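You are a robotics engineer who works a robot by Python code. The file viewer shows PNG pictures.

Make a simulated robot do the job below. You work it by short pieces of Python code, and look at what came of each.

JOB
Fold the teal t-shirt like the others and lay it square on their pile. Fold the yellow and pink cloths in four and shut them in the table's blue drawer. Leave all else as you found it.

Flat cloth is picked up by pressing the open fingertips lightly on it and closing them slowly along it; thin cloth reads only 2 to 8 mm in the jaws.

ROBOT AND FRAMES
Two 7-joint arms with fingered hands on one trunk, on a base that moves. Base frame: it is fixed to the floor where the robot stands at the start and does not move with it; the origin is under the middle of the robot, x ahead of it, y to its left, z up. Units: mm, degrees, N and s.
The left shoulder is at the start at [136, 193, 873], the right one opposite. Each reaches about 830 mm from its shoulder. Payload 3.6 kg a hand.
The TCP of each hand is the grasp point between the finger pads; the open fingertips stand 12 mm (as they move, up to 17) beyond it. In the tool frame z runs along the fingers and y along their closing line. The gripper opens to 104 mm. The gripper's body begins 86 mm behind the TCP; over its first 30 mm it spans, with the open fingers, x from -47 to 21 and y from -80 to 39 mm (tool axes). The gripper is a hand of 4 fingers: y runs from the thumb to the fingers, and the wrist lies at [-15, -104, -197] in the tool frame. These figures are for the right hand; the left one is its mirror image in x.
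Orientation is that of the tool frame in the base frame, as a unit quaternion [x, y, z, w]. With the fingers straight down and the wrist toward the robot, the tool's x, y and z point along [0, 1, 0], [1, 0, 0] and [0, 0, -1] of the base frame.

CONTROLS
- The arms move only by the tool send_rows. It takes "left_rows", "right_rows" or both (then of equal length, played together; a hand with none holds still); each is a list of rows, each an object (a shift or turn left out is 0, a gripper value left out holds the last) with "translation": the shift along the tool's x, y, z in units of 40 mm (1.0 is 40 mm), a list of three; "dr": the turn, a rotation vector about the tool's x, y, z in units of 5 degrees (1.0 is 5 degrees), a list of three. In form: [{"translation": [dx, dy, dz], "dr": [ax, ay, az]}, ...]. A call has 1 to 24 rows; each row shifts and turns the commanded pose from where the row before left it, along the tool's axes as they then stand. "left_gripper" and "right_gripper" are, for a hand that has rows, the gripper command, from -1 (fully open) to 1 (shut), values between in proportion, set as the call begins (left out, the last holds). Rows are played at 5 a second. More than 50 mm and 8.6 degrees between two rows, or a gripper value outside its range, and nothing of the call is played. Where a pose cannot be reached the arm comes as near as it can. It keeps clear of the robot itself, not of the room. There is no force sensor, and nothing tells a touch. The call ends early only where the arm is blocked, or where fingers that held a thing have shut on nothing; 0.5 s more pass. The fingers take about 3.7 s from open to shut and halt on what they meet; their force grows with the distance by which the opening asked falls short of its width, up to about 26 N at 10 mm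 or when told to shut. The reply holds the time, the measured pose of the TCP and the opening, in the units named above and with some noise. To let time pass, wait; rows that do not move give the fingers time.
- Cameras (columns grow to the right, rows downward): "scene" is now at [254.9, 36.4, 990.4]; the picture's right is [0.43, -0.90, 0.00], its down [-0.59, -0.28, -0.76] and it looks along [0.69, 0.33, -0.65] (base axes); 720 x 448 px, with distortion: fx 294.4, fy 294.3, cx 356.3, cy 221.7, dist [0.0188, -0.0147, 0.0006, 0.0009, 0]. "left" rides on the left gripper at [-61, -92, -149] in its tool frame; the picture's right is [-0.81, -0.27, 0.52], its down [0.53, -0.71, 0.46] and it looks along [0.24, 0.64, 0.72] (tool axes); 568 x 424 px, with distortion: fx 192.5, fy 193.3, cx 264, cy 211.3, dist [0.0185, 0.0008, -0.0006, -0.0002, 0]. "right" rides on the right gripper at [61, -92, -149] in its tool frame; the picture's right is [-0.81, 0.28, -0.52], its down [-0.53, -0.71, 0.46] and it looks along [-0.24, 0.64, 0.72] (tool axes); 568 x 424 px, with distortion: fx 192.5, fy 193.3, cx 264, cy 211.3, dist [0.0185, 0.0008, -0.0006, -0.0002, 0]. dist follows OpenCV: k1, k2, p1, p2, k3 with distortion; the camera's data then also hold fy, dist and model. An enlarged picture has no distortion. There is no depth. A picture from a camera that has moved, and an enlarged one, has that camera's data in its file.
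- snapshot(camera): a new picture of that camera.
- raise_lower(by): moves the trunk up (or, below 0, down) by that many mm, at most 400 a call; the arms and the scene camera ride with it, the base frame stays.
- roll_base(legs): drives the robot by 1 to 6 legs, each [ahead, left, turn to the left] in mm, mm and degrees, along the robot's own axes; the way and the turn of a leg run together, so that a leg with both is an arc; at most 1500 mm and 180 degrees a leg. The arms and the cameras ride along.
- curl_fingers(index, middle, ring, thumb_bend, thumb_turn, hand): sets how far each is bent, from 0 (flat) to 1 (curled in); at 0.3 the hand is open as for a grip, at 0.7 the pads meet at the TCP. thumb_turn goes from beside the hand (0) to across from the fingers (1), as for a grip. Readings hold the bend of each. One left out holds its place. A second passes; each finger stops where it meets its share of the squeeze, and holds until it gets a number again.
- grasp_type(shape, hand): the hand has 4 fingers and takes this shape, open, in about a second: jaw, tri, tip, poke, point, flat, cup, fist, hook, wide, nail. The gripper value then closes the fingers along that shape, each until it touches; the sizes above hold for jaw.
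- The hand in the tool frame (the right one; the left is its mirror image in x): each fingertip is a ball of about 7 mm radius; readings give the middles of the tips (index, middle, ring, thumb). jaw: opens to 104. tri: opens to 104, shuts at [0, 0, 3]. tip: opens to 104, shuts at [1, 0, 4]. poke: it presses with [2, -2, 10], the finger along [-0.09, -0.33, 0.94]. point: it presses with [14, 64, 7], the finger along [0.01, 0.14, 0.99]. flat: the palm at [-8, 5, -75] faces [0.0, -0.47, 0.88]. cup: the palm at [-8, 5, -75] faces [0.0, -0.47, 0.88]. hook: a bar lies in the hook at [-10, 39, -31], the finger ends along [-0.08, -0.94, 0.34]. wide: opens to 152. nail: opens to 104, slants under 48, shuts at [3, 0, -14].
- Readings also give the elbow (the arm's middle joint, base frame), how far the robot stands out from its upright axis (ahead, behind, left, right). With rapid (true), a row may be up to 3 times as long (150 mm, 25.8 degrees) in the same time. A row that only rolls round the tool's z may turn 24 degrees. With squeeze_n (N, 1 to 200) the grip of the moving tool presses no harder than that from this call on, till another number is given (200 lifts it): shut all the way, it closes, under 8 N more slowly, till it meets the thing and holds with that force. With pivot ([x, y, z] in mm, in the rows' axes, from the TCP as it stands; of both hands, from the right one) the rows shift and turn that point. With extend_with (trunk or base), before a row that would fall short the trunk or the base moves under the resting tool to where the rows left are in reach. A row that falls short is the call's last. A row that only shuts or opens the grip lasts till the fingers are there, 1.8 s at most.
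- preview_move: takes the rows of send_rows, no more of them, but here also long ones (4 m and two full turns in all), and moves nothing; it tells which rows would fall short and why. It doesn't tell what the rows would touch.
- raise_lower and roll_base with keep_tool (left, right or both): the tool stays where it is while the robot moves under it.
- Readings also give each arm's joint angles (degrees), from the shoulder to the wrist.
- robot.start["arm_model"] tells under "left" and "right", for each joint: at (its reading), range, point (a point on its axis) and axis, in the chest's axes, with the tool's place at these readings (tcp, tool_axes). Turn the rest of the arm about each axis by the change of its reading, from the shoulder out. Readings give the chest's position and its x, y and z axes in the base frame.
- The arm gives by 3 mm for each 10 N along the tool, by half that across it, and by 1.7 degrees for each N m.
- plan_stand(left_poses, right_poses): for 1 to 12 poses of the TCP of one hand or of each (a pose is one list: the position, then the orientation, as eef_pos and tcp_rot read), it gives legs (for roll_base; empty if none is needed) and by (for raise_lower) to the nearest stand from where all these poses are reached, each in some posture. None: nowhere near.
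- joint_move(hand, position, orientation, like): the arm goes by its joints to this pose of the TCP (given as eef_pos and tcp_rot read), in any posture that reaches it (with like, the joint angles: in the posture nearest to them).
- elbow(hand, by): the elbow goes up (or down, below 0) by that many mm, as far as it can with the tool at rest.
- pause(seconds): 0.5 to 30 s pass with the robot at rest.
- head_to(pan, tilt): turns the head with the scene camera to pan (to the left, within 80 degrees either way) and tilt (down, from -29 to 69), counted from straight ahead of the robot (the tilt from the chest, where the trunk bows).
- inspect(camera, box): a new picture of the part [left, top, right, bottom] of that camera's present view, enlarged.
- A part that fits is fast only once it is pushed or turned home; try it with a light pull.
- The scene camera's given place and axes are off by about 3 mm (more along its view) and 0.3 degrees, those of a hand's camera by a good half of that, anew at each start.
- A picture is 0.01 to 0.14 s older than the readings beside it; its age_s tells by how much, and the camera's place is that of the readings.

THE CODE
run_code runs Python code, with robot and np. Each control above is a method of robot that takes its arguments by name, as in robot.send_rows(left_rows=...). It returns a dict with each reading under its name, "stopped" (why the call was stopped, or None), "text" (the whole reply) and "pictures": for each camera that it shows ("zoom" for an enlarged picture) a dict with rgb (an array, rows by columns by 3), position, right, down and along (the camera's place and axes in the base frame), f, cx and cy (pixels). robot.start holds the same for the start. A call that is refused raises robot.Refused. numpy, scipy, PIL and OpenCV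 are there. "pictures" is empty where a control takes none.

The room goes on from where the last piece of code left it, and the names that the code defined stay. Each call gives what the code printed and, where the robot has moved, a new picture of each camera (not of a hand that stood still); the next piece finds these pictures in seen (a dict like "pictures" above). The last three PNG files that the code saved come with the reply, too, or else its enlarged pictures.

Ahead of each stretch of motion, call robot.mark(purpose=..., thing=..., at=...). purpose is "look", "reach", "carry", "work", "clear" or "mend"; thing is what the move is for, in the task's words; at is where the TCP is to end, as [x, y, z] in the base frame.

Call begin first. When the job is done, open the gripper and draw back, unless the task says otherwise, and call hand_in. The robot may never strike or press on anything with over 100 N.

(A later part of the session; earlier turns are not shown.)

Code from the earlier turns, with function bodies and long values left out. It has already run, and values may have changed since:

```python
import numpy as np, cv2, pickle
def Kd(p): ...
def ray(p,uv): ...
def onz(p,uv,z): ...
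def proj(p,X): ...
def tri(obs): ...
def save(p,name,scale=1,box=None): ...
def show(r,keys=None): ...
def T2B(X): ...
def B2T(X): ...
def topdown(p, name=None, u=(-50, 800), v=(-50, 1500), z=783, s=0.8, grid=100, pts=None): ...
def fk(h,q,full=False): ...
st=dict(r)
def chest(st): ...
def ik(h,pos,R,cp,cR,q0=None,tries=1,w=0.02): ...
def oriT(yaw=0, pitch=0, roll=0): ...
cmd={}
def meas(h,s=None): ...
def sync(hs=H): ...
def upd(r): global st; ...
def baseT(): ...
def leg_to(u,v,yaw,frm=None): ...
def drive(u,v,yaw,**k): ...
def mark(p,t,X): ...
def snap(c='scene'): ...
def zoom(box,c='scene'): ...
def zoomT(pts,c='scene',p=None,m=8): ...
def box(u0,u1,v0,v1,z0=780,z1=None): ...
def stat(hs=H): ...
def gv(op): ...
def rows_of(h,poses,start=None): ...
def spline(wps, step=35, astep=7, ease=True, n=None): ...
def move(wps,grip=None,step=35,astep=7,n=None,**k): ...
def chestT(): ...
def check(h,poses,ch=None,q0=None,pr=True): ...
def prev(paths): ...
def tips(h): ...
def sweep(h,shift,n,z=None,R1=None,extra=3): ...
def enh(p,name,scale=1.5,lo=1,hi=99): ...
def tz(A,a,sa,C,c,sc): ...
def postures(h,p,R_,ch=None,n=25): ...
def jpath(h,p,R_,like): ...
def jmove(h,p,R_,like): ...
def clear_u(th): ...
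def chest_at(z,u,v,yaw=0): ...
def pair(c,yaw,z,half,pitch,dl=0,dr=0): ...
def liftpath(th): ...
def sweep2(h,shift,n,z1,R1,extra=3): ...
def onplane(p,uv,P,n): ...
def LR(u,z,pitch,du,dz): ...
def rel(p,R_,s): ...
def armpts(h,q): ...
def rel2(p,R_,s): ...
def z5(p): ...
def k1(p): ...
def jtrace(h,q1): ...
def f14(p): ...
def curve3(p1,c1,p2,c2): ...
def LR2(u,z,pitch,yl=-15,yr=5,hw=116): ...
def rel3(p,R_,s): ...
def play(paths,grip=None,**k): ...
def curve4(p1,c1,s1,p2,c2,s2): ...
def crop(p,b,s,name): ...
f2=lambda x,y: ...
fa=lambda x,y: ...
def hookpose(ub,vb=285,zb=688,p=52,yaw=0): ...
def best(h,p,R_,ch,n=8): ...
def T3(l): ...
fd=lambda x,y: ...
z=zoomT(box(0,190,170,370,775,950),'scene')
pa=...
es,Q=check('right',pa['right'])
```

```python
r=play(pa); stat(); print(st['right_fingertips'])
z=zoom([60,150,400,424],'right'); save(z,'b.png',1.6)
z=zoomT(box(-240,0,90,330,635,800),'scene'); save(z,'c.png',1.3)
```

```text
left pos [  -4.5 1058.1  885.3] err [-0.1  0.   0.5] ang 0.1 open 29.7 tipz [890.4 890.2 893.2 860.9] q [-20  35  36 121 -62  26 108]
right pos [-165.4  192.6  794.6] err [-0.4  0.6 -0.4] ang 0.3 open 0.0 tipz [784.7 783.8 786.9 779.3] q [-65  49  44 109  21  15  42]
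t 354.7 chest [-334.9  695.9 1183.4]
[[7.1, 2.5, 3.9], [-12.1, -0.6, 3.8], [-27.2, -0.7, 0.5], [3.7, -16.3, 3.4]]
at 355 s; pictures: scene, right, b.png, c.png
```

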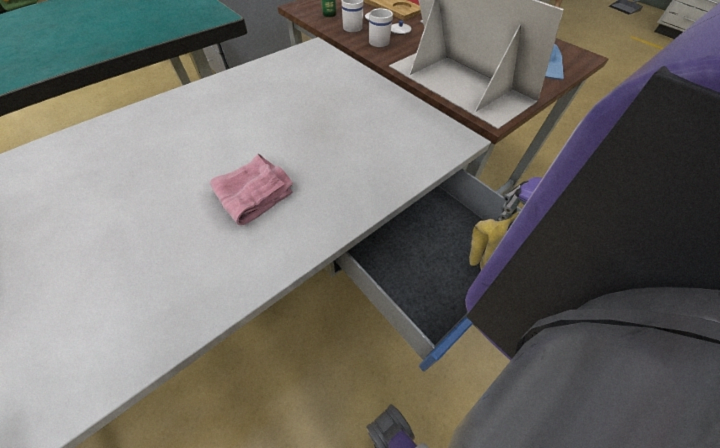

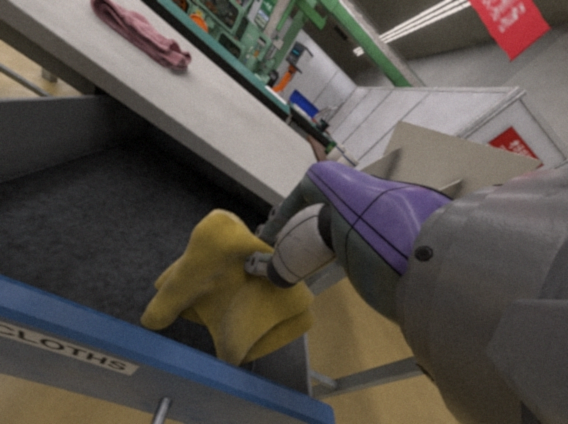

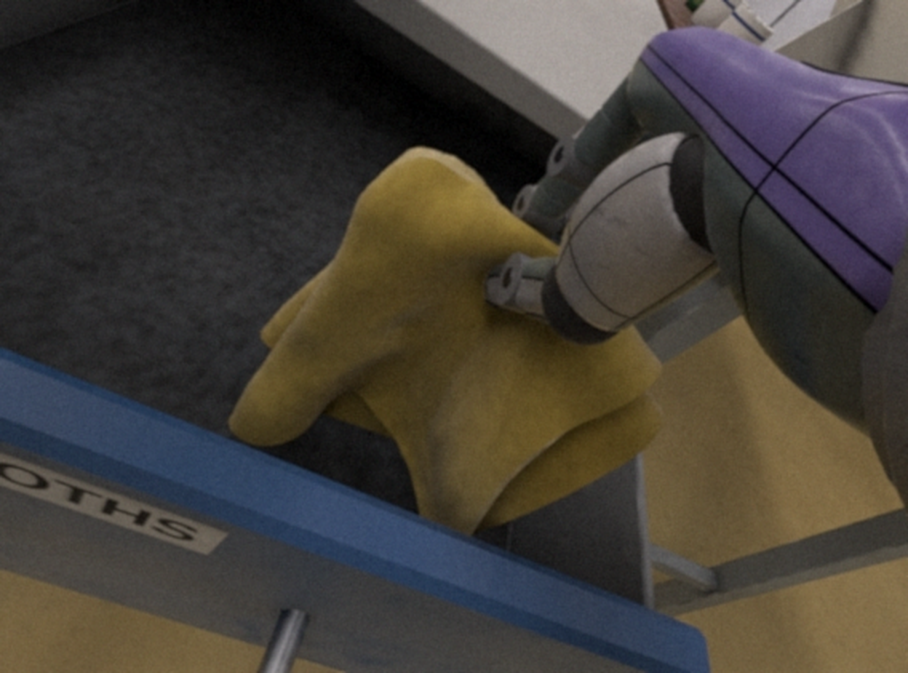

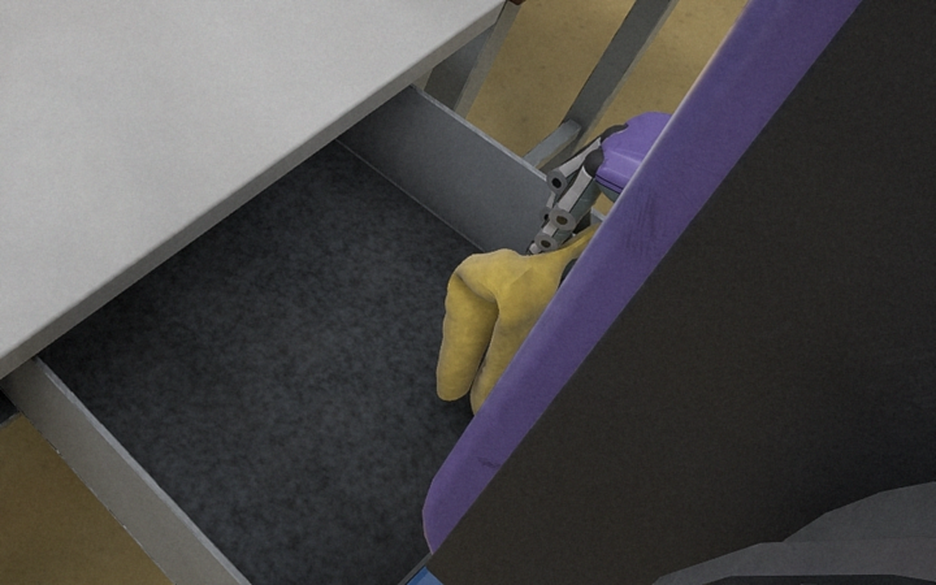

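```python
pa=spline({'right':[((-178,194,776),oriT(0,16)),((-168,194,756),oriT(0,13)),((-135,194,716),oriT(0,7)),((-100,194,676),oriT(0,0)),((-68,194,653),oriT(0,-2))]},step=14,astep=4)
es,Q=check('right',pa['right']); prev(pa)
r=play(pa); stat(); print(st['right_fingertips'])
z=zoom([60,150,400,424],'right'); save(z,'b.png',1.6)
z=zoomT(box(-240,0,90,330,635,760),'scene'); save(z,'c.png',1.5)
```

```text
right err [0 0 0 0 0 0 0 0 0 0 0 0 0 0 0 0] q end [  1  78 -27  85  27  -2  52]
every row is in reach
right fingertips at the last pose, as now bent (base frame): [[606.0, 86.0, 648.0], [609.0, 67.0, 648.0], [614.0, 53.0, 652.0], [589.0, 78.0, 650.0]]
left pos [  -4.7 1058.3  884.6] err [-0.2  0.3 -0.2] ang 0.0 open 29.7 tipz [889.7 889.5 892.5 860.2] q [-20  35  36 121 -62  26 108]
right pos [-68.2 193.7 655.5] err [-0.2 -0.3  2.5] ang 0.7 open 0.0 tipz [643.6 644.7 648.  645.9] q [  1  78 -27  86  32  -2  48]
t 359.3 chest [-335.1  696.4 1183.6]
[[6.5, 1.9, 4.8], [-12.1, -0.6, 3.8], [-27.2, -0.7, 0.5], [4.0, -17.8, 3.4]]
at 359 s; pictures: scene, right, b.png, c.png
```

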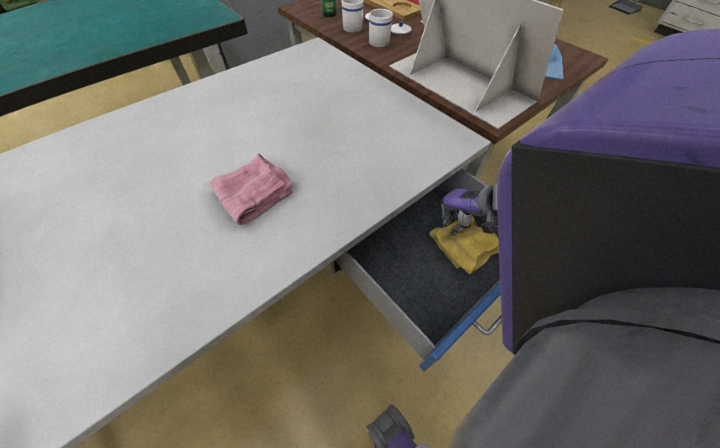

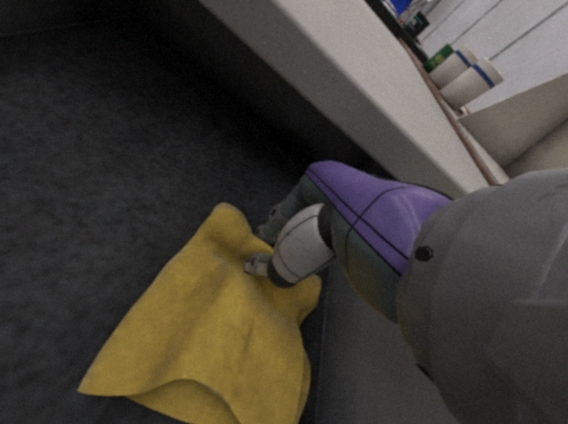

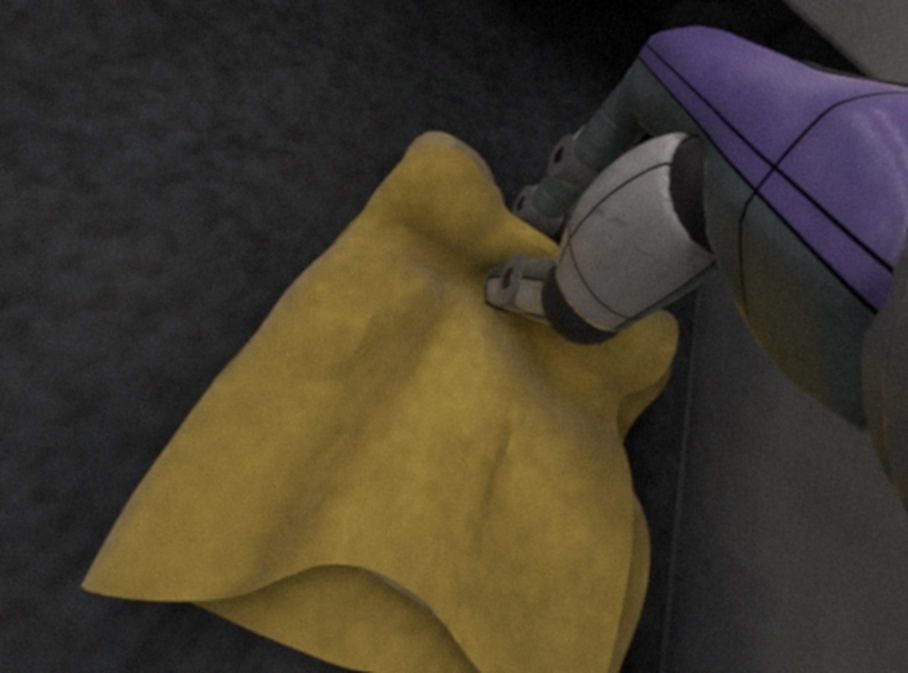

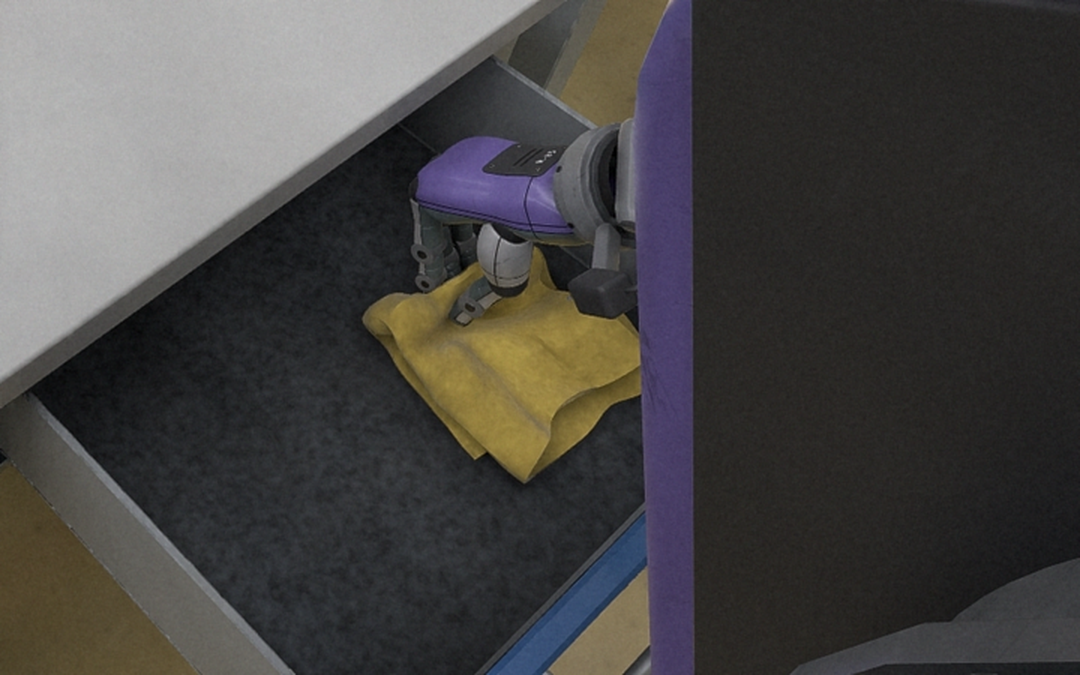

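```python
mark('clear','yellow cloth',(-110,215,790))
rel=[(np.array([-68+12*t,194,654+7*t]),oriT(0,-2-4*t)) for t in (.15,.35,.55,.75,.9,1,1)]
r=play({'right':rel},grip={'right':gv(46)}); stat()
z=zoomT(box(-240,0,90,330,635,760),'scene'); save(z,'b.png',1.3)
pa=spline({'right':[((-60,194,682),oriT(0,2)),((-82,196,712),oriT(2,10)),((-110,215,790),oriT(12,22))]},step=20,astep=5)
check('right',pa['right'])
r=play(pa); stat()
z=zoomT(box(-240,0,90,330,635,760),'scene'); save(z,'c.png',1.5)
```

```text
left pos [  -4.5 1057.9  884.8] err [-0.  -0.1  0. ] ang 0.1 open 29.7 tipz [889.9 889.7 892.7 860.4] q [-20  35  36 121 -62  26 108]
right pos [-57.2 193.9 660.5] err [-1.2 -0.1 -0.5] ang 0.3 open 47.3 tipz [646.6 646.  649.8 653.6] q [ 31  82 -60  86  45  -4  42]
t 361.2 chest [-334.8  695.9 1183.5]
right err [0 0 0 0 0 0 0 0 0 0] q end [-61  60  40 104  20  23  40]
left pos [  -4.5 1057.9  884.8] err [-0.  -0.1  0. ] ang 0.0 open 29.7 tipz [889.9 889.7 892.7 860.4] q [-20  35  36 121 -62  26 108]
right pos [-110.3  214.5  789.9] err [-0.3 -0.5 -0.1] ang 0.4 open 46.8 tipz [790.4 789.9 793.8 768.9] q [-56  56  40 104   3  21  54]
t 363.9 chest [-334.6  695.8 1182.7]
at 364 s; pictures: scene, right, b.png, c.png
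```

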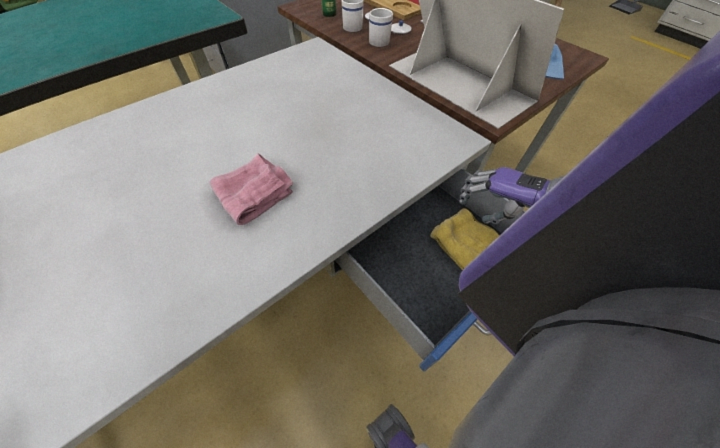

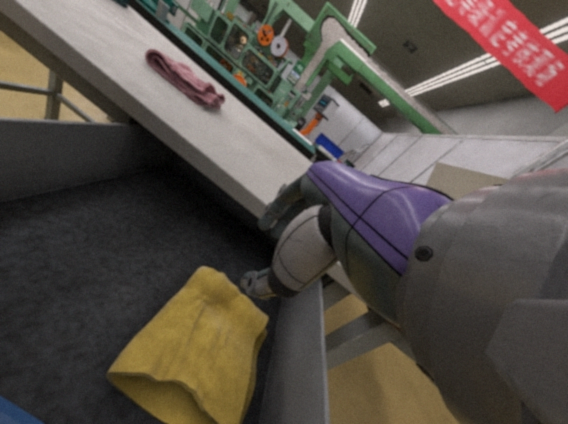

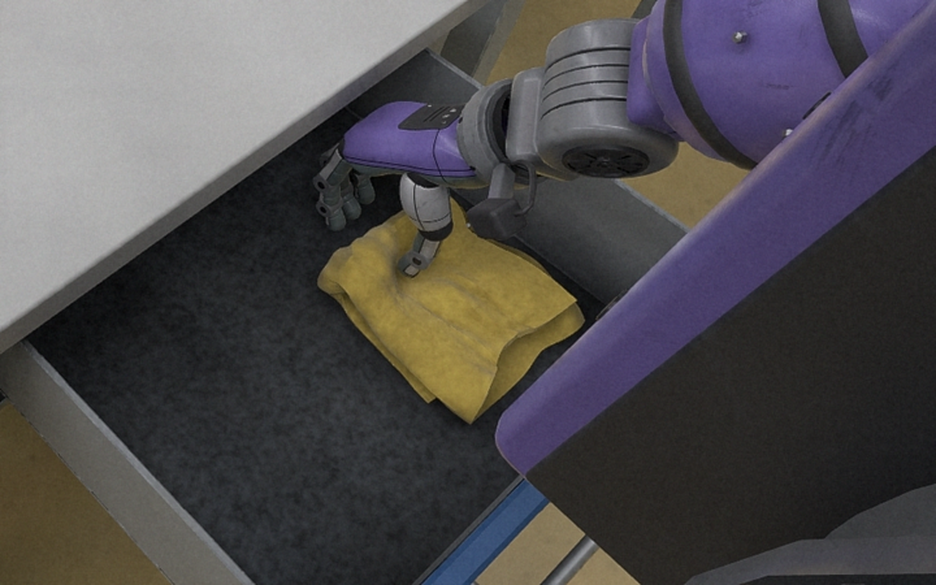

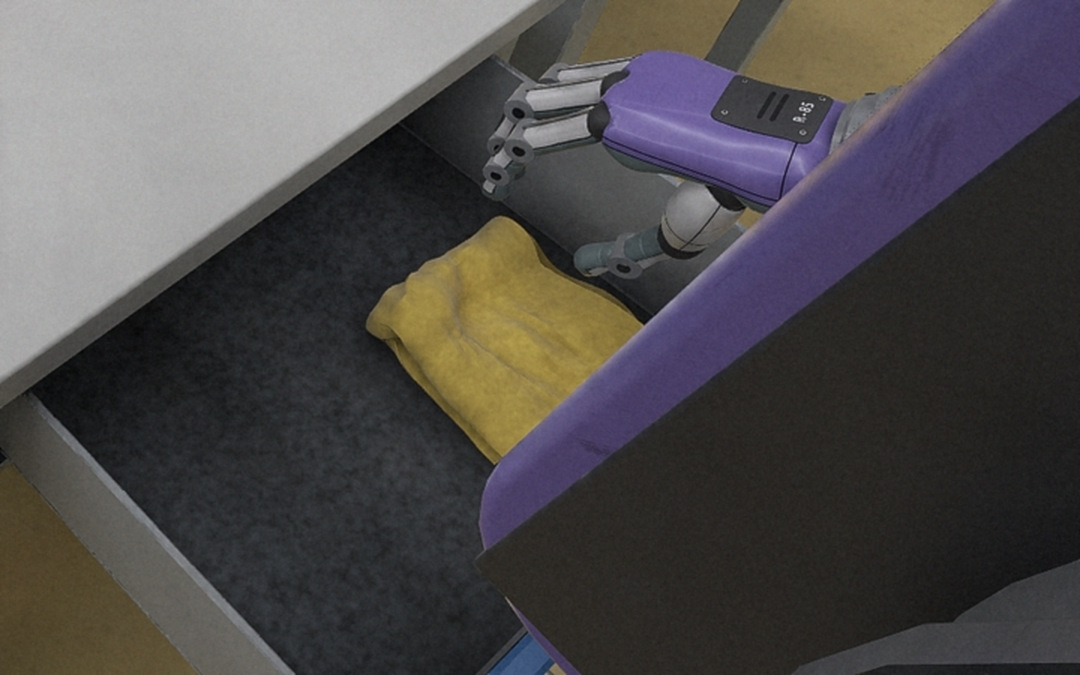

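```python
p=snap('scene')
topdown(p,'t.png',u=(120,370),v=(430,700),z=795,s=3,grid=50)
topdown(snap('right'),'d.png',u=(-260,20),v=(60,500),z=650,s=2,grid=50)
pa=spline({'right':[((-60,260,865),oriT(30,26)),((110,450,880),oriT(65,12)),((225,590,860),oriT(84,-5)),((236,604,830),oriT(86,-9))]},step=38,astep=7)
ext=[(np.array([236,604,795.]),oriT(86,-9)),(np.array([236,582,792.]),oriT(86,-12))]
es,Q=check('right',pa['right']+ext)
c,cr=chestT()
for q_,p_ in list(zip(Q,pa['right']+ext))[::3]: print(np.round(p_[0]),np.round(armpts('right',q_)).ravel(),np.round(q_))
prev({'right':pa['right']+ext})
```

```text
right err [ 0  0  0  0  0  0  0  0  0  0  0  0  0  0 27 50 62 74 69] q end [-64 145  64  74 -59  43 117]
[-101.  223.  809.] [-466.  229. 1145. -263.  161.  951.] [-59.  57.  44. 105.   2.  24.  56.]
[-43. 277. 868.] [-422.  208. 1161. -182.  166. 1005.] [-64.  66.  58. 108. -15.  32.  74.]
[ 29. 356. 877.] [-324.  190. 1161.  -68.  226. 1031.] [-64.  84.  64. 108. -34.  30.  96.]
[104. 444. 880.] [-195.  215. 1165.   54.  307. 1050.] [-61. 108.  65.  98. -41.  36. 108.]
[180. 534. 874.] [ -77.  302. 1174.  164.  421. 1067.] [-59. 135.  64.  79. -44.  43. 113.]
[232. 599. 845.] [ -46.  347. 1156.  188.  491. 1065.] [-64. 145.  72.  73. -59.  48. 119.]
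[236. 582. 792.] [ -47.  346. 1153.  176.  482. 1029.] [-64. 145.  64.  74. -59.  43. 117.]
every row is in reach
right fingertips at the last pose, as now bent (base frame): [[779.0, 563.0, 780.0], [795.0, 566.0, 780.0], [811.0, 572.0, 784.0], [797.0, 506.0, 794.0]]
at 364 s; pictures: scene, t.png, d.png
```

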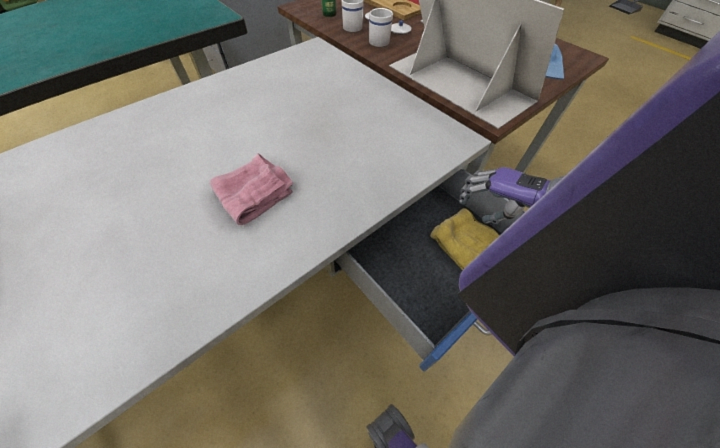

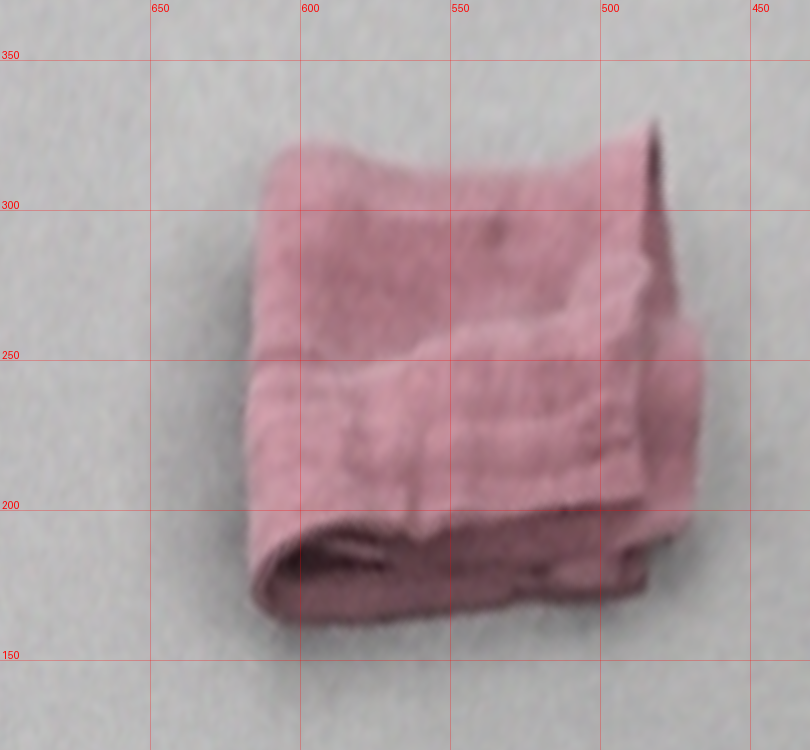

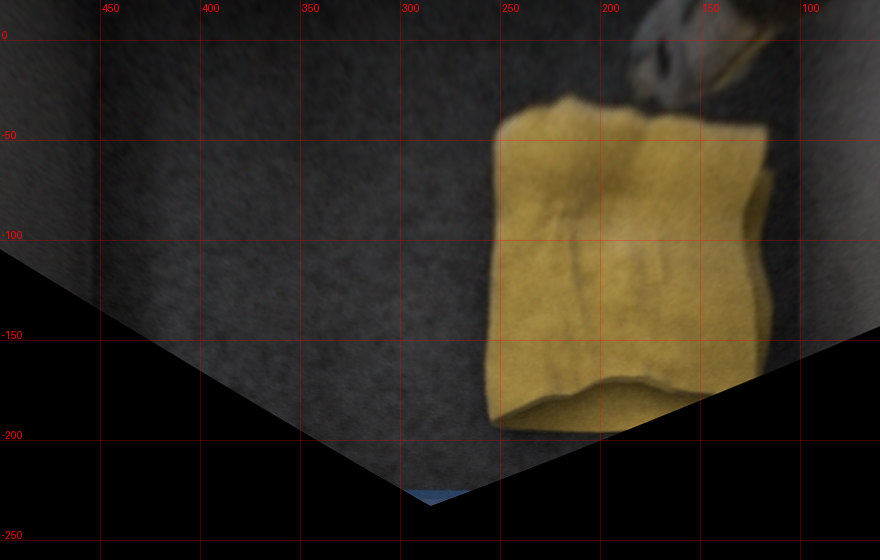

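```python
mark('reach','pink cloth',(236,603,795))
r=play(pa,grip={'right':gv(58)}); stat()
z=zoomT(box(150,330,470,670,775,850),'scene'); save(z,'a.png',1.3)
z=zoomT(box(150,330,470,670,775,850),'left'); save(z,'b.png',1.5)
```

```text
left pos [  -4.6 1058.   884.8] err [-0.1 -0.1  0. ] ang 0.1 open 29.7 tipz [889.9 889.7 892.7 860.4] q [-20  35  36 121 -62  26 108]
right pos [237.  603.  828.4] err [ 1.  -1.  -1.6] ang 0.5 open 55.8 tipz [812.6 811.5 815.1 823.8] q [  92   13  -51   42 -105   80  112]
t 369.2 chest [-334.6  695.9 1182.3]
at 369 s; pictures: scene, right, a.png, b.png
```

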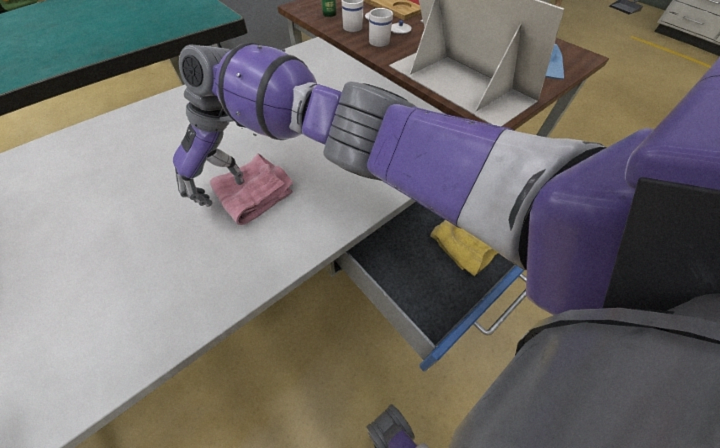

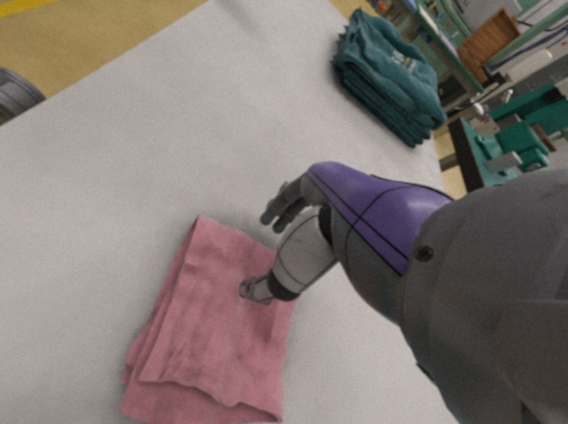

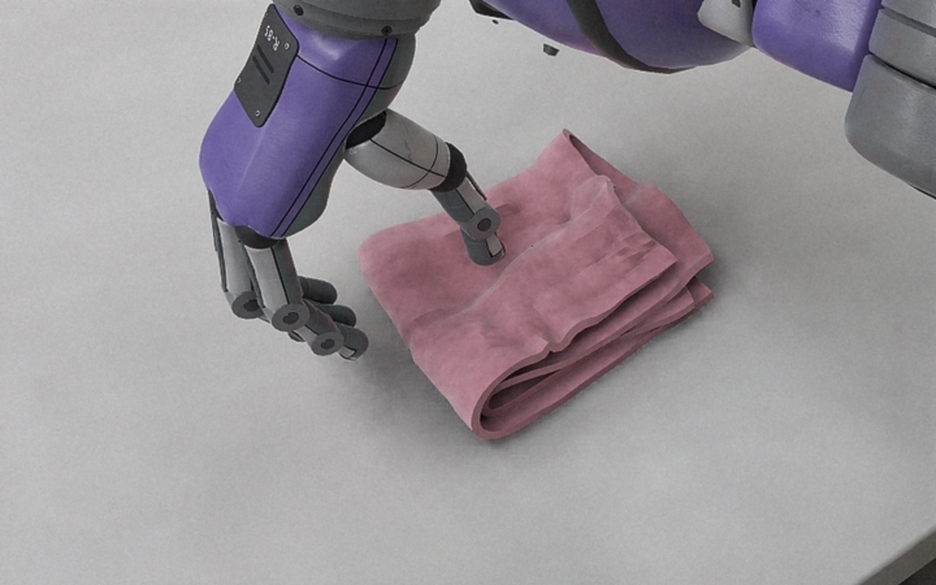

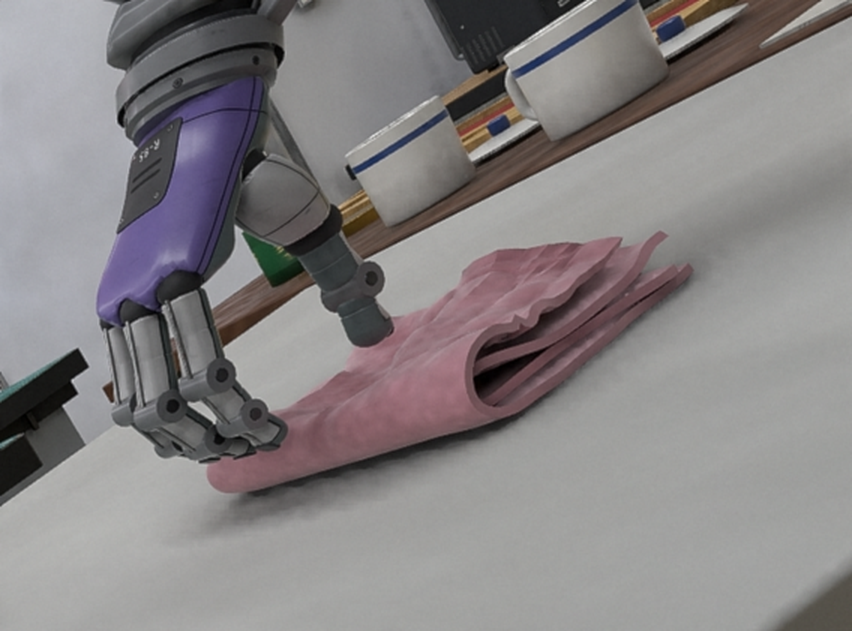

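```python
r=move({'right':[((236,599,795),oriT(86,-8))]},step=12); stat()
z=zoomT(box(150,330,500,670,775,840),'left'); save(z,'a.png',1.3)
r=play({'right':sweep2('right',-18,8,792.5,oriT(86,-11))},grip={'right':1},squeeze_n=24); stat(); print(st['right_fingertips'])
mark('carry','pink cloth',(-70,365,655))
r=move({'right':[((235,574,830),oriT(85,-7))]},step=10); stat(); print(st['right_fingertips'])
z=zoomT(box(150,330,480,650,775,850),'left'); save(z,'b.png',1.5)
z=zoomT(box(150,330,460,650,775,850),'scene'); save(z,'c.png',1.3)
```

```text
left pos [  -4.8 1058.1  884.9] err [-0.4  0.1  0.1] ang 0.0 open 29.7 tipz [890.  889.8 892.8 860.5] q [-20  35  36 121 -62  26 108]
right pos [237.1 599.3 796.4] err [1.1 0.3 1.4] ang 0.1 open 56.2 tipz [781.3 780.3 784.1 791.8] q [  90   12  -51   36 -104   77  106]
t 370.4 chest [-335.1  696.2 1182.4]
left pos [  -5.1 1058.2  884.9] err [-0.7  0.2  0.1] ang 0.0 open 29.7 tipz [890.  889.8 892.8 860.5] q [-20  35  36 121 -62  26 108]
right pos [236.6 581.9 795.9] err [1.8 0.9 3.4] ang 0.2 open 6.5 tipz [782.2 782.2 788.1 790.2] q [  91   13  -52   36 -105   77  107]
t 373.1 chest [-335.4  696.3 1182.4]
[[6.1, 7.4, 5.4], [-11.0, 4.1, 6.0], [-27.9, 1.4, 0.5], [0.2, -26.2, 3.8]]
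left pos [  -4.5 1058.1  884.9] err [-0.1  0.   0.1] ang 0.0 open 29.7 tipz [890.  889.8 892.8 860.5] q [-20  35  36 121 -62  26 108]
right pos [236.3 573.1 829.1] err [ 1.3 -0.9 -0.9] ang 0.4 open 0.0 tipz [818.2 816.9 822.2 821.3] q [  91   17  -49   44 -102   80  110]
t 374.8 chest [-334.5  695.9 1182.3]
[[5.7, 2.1, 3.7], [-12.9, 1.1, 5.0], [-27.2, -0.9, -0.1], [-1.6, -18.1, 2.9]]
at 375 s; pictures: scene, right, a.png, b.png, c.png
```

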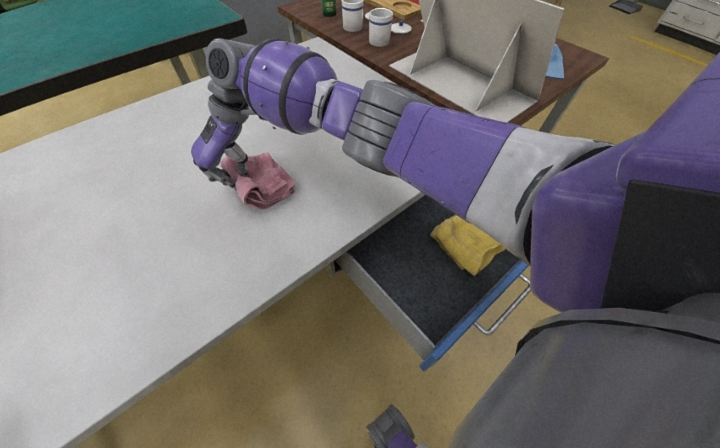

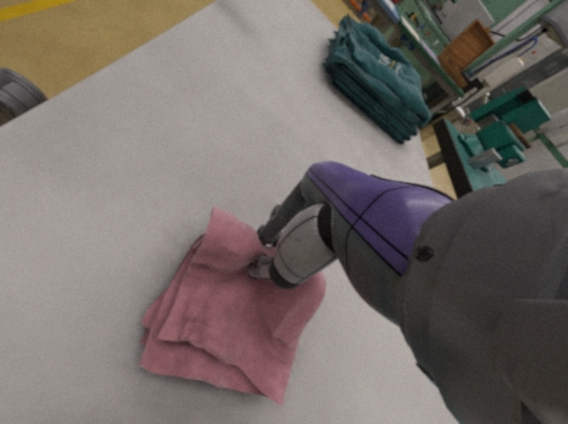

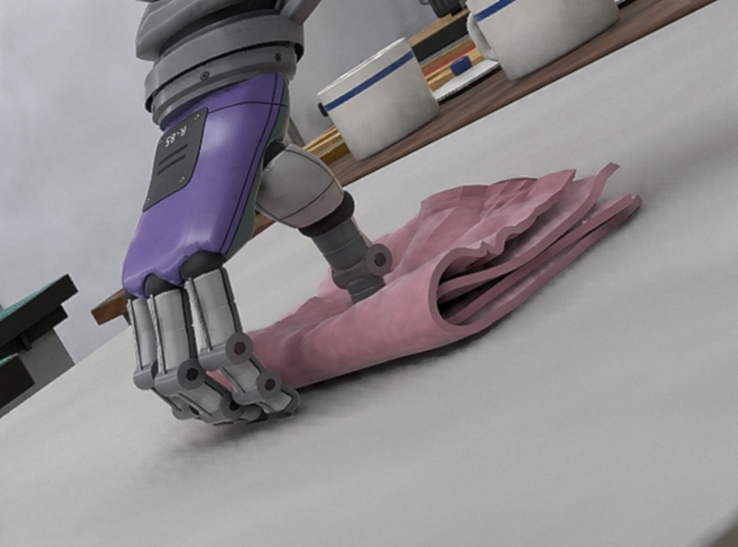

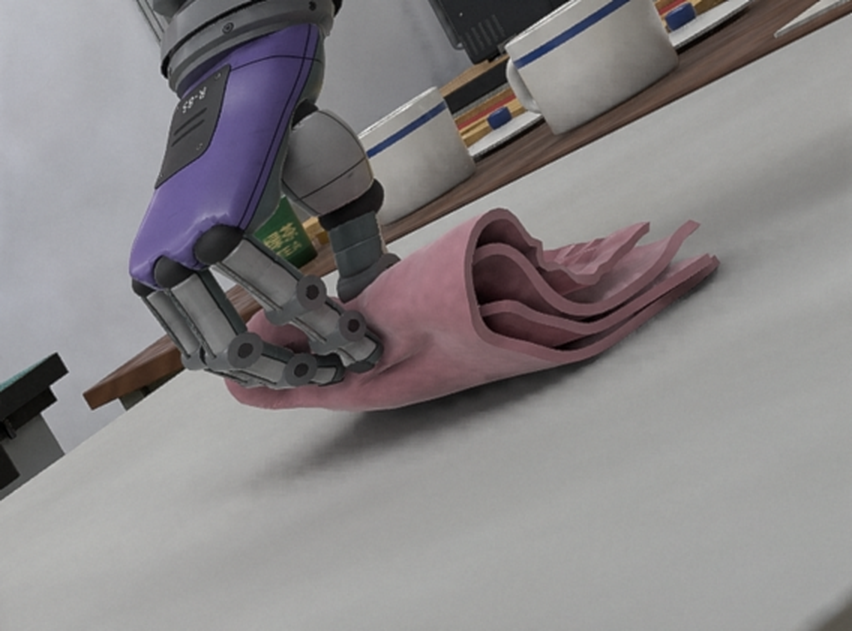

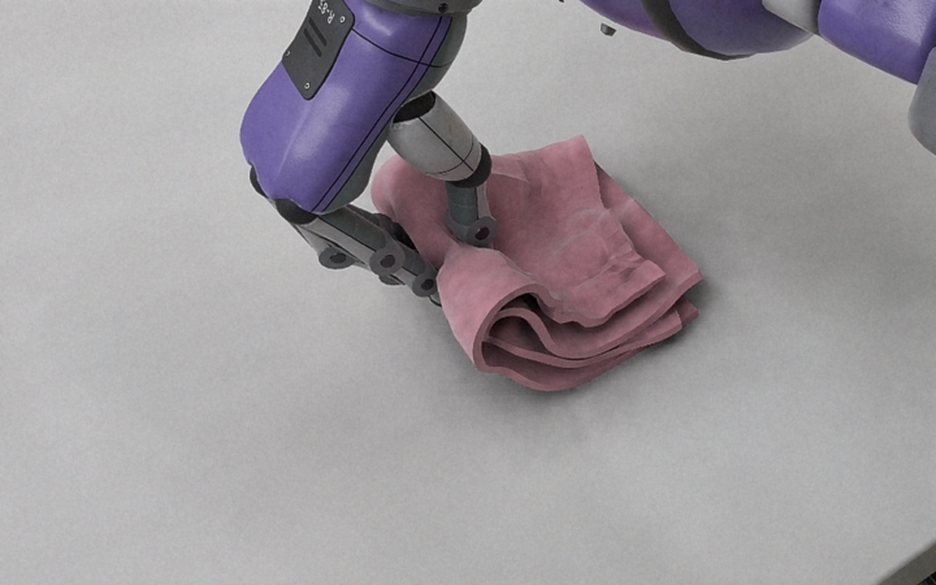

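```python
pa=spline({'right':[((230,548,882),oriT(80,6)),((185,495,930),oriT(66,20)),((20,385,928),oriT(28,36)),((-110,352,870),oriT(6,40)),((-165,356,795),oriT(0,28))]},step=30,astep=6)
print(len(pa['right']))
es,Q=check('right',pa['right'])
c,cr=chestT()
for q_,p_ in list(zip(Q,pa['right']))[::3]: print(np.round(p_[0]),np.round(armpts('right',q_)).ravel(),np.round(q_))
prev({'right':pa['right'][:24]})
sv=cmd['right'];cmd['right']=pa['right'][-1]
pb=spline({'right':[((-178,358,776),oriT(0,24)),((-168,360,756),oriT(0,19)),((-135,360,716),oriT(0,10)),((-100,360,676),oriT(0,2)),((-68,360,654),oriT(0,-2))]},step=14,astep=4)
cmd['right']=sv
es,Q2=check('right',pb['right'],None,Q[-1]); print(np.round(Q2[::3]))
```

```text
22
right err [0 0 0 0 0 0 0 0 0 0 0 0 0 0 0 0 0 0 0 0 0 0] q end [-31  -5  42 131 -87  36 109]
[235. 569. 844.] [ -43.  415. 1048.  240.  477. 1048.] [  89.   20.  -47.   49. -100.   81.  111.]
[220. 531. 905.] [ -85.  347. 1032.  197.  392. 1078.] [ 81.  33. -36.  66. -90.  79. 119.]
[170. 481. 930.] [-178.  276. 1008.  100.  325. 1074.] [ 61.  49. -21.  91. -82.  65. 130.]
[100. 428. 929.] [-305.  239. 1005.  -23.  287. 1052.] [ 22.  57.   8. 112. -82.  46. 137.]
[ 23. 386. 928.] [-429.  293.  970. -146.  277. 1027.] [ -7.  39.  36. 127. -88.  42. 139.]
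[-59. 360. 903.] [-524.  389.  967. -253.  292.  993.] [-22.  18.  45. 135. -84.  39. 126.]
[-129.  352.  852.] [-563.  488.  980. -328.  322.  949.] [-28.  -1.  46. 134. -80.  39. 109.]
[-165.  356.  795.] [-572.  512.  991. -350.  341.  920.] [-31.  -5.  42. 131. -87.  36. 109.]
every row is in reach
right fingertips at the last pose, as now bent (base frame): [[470.0, 214.0, 792.0], [475.0, 196.0, 791.0], [476.0, 180.0, 795.0], [454.0, 202.0, 783.0]]
right err [0 0 0 0 0 0 0 0 0 0 0 0 0 0 0 0] q end [   4    2   30  112 -150   60  149]
[[ -31.   -5.   41.  131.  -88.   36.  109.]
 [ -28.   -4.   39.  130. -106.   39.  123.]
 [ -19.   -3.   37.  127. -123.   46.  135.]
 [ -10.   -1.   34.  123. -136.   53.  142.]
 [  -2.    0.   32.  117. -145.   58.  147.]
 [   4.    2.   30.  112. -150.   60.  149.]]
at 375 s; pictures: scene
```

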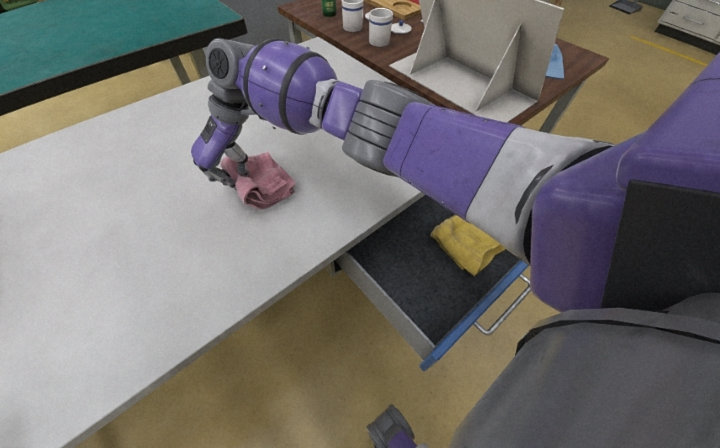

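```python
r=play(pa); stat(); print(st['right_fingertips'])
z=zoom([60,150,400,424],'right'); save(z,'b.png',1.6)
z=zoomT(box(-240,0,200,480,635,800),'scene'); save(z,'c.png',1.3)
pb=spline({'right':[((-178,358,776),oriT(0,24)),((-168,360,756),oriT(0,19)),((-135,360,716),oriT(0,10)),((-100,360,676),oriT(0,2)),((-68,360,655),oriT(0,-2))]},step=14,astep=4)
prev(pb)
```

```text
left pos [  -4.6 1057.9  884.8] err [-0.2 -0.2  0. ] ang 0.1 open 29.7 tipz [889.9 889.7 892.7 860.4] q [-20  35  36 121 -62  26 108]
right pos [-165.   357.1  794.3] err [ 0.   1.1 -0.7] ang 0.4 open 0.0 tipz [785.  784.7 786.6 776.2] q [-43  11  31 131 -71  15 101]
t 379.5 chest [-334.7  695.7 1182.6]
[[5.7, 2.1, 3.7], [-13.8, 4.4, 5.2], [-28.2, 0.8, 1.1], [-6.9, -18.5, 2.8]]
every row is in reach
right fingertips at the last pose, as now bent (base frame): [[560.0, 245.0, 650.0], [567.0, 226.0, 648.0], [569.0, 212.0, 653.0], [544.0, 226.0, 652.0]]
at 380 s; pictures: scene, right, b.png, c.png
```

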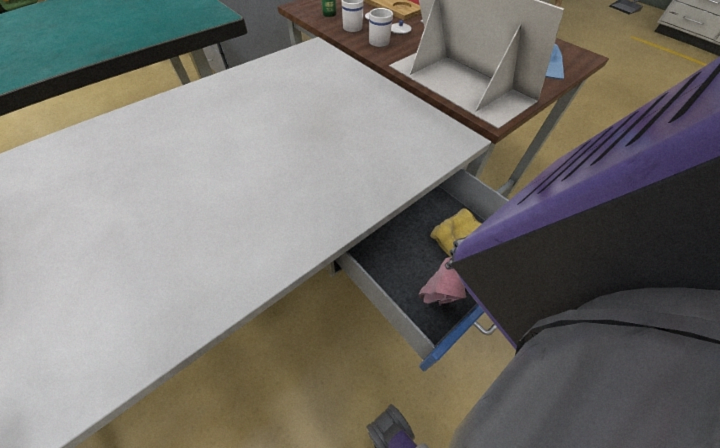

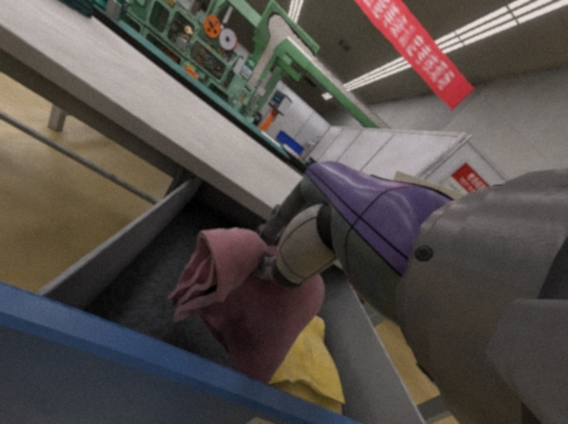

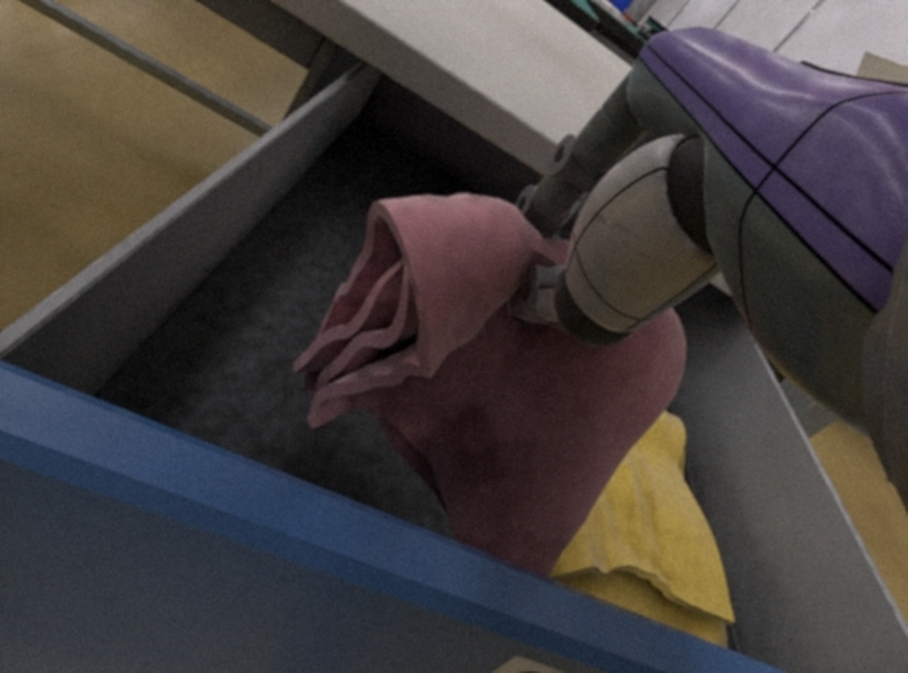

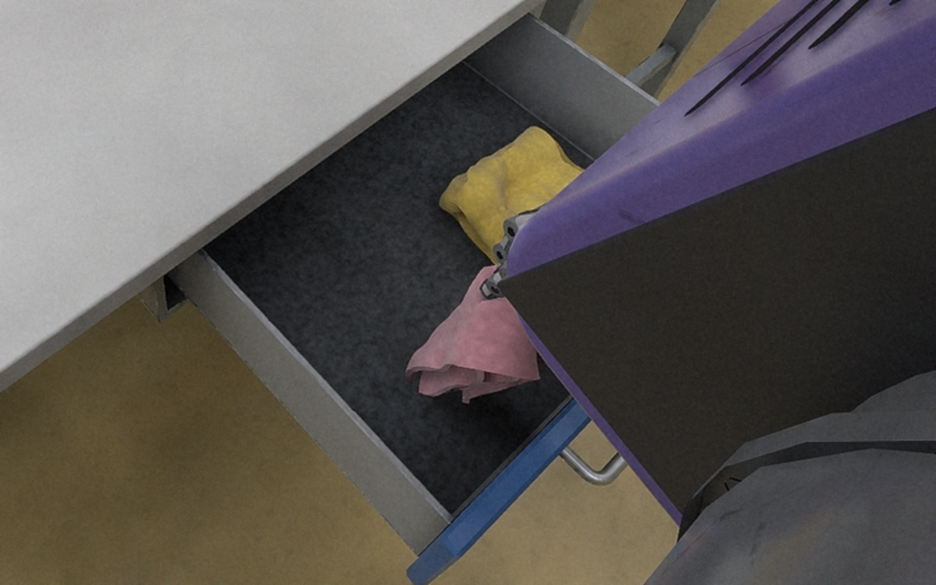

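```python
pb=spline({'right':[((-184,360,778),oriT(0,23)),((-174,360,757),oriT(0,17)),((-128,360,716),oriT(0,7))]},step=14,astep=4)
r=play(pb); stat()
z=zoom([60,150,400,424],'right'); save(z,'b.png',1.6)
z=zoomT(box(-240,0,230,480,635,760),'scene'); save(z,'c.png',1.5)
```

```text
left pos [  -4.6 1058.   884.8] err [-0.1 -0.1  0. ] ang 0.2 open 29.7 tipz [889.9 889.6 892.7 860.5] q [-20  36  36 121 -62  26 108]
right pos [-128.7  360.4  715.5] err [-0.7  0.4 -0.5] ang 0.3 open 0.0 tipz [706.  703.9 708.7 703.1] q [-41  70   3 127 -34 -34  98]
t 382.8 chest [-334.3  695.9 1181.5]
at 383 s; pictures: scene, right, b.png, c.png
```

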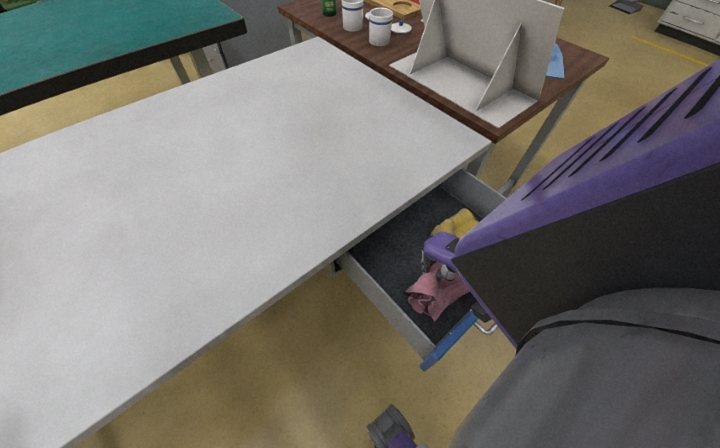

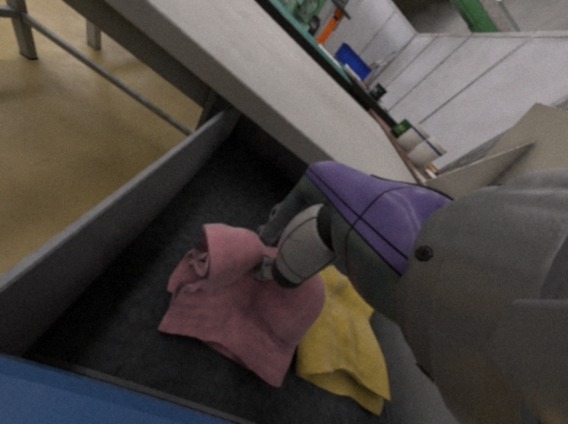

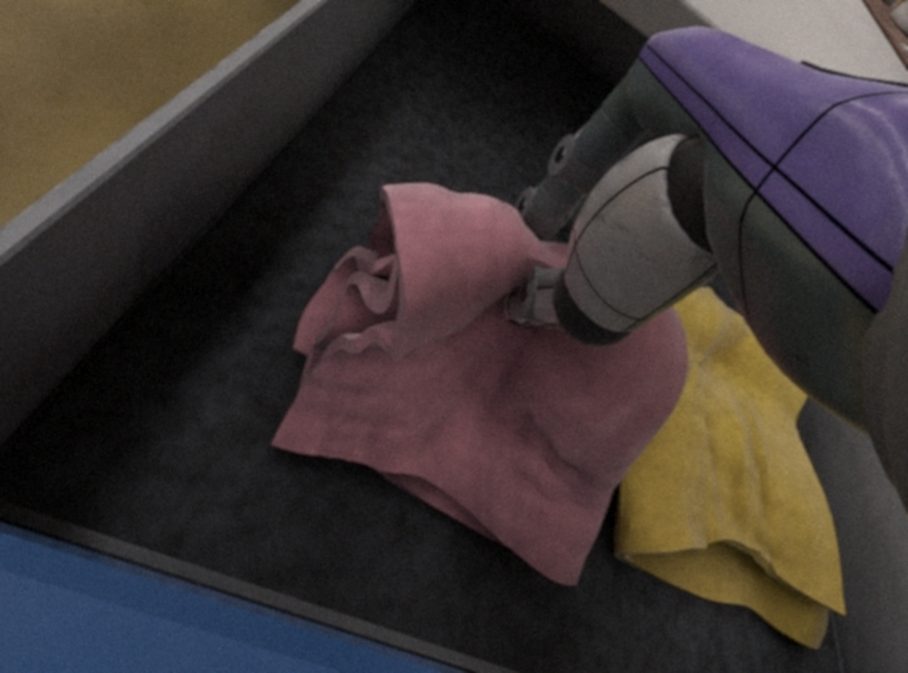

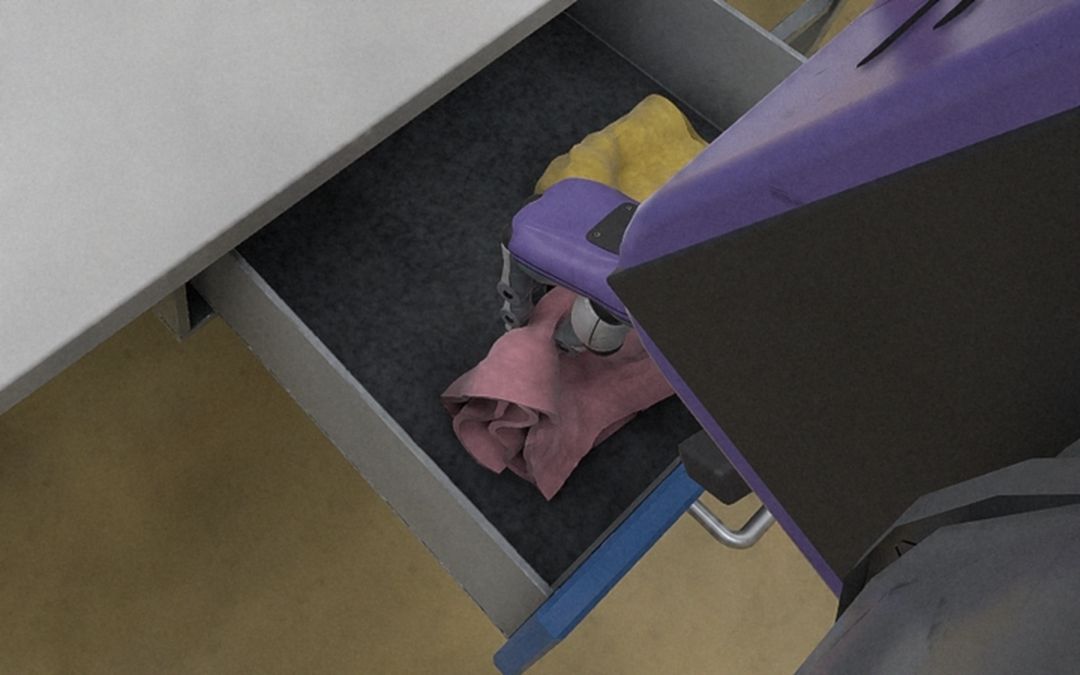

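```python
pb=spline({'right':[((-92,360,682),oriT(0,0)),((-62,360,656),oriT(0,-4))]},step=14,astep=4)
r=play(pb); stat()
z=zoom([60,150,400,424],'right'); save(z,'b.png',1.6)
z=zoomT(box(-220,10,250,480,635,740),'scene'); save(z,'c.png',1.5)
```

```text
left pos [  -4.9 1058.2  884.7] err [-0.5  0.1 -0.1] ang 0.0 open 29.7 tipz [889.8 889.6 892.6 860.3] q [-20  36  36 121 -62  26 108]
right pos [-61.9 361.2 657.7] err [0.1 1.2 1.7] ang 0.5 open 0.0 tipz [648.3 645.7 650.7 648.9] q [  8  69 -33 112   6 -34  68]
t 384.8 chest [-334.8  696.2 1181.5]
at 385 s; pictures: scene, right, b.png, c.png
```

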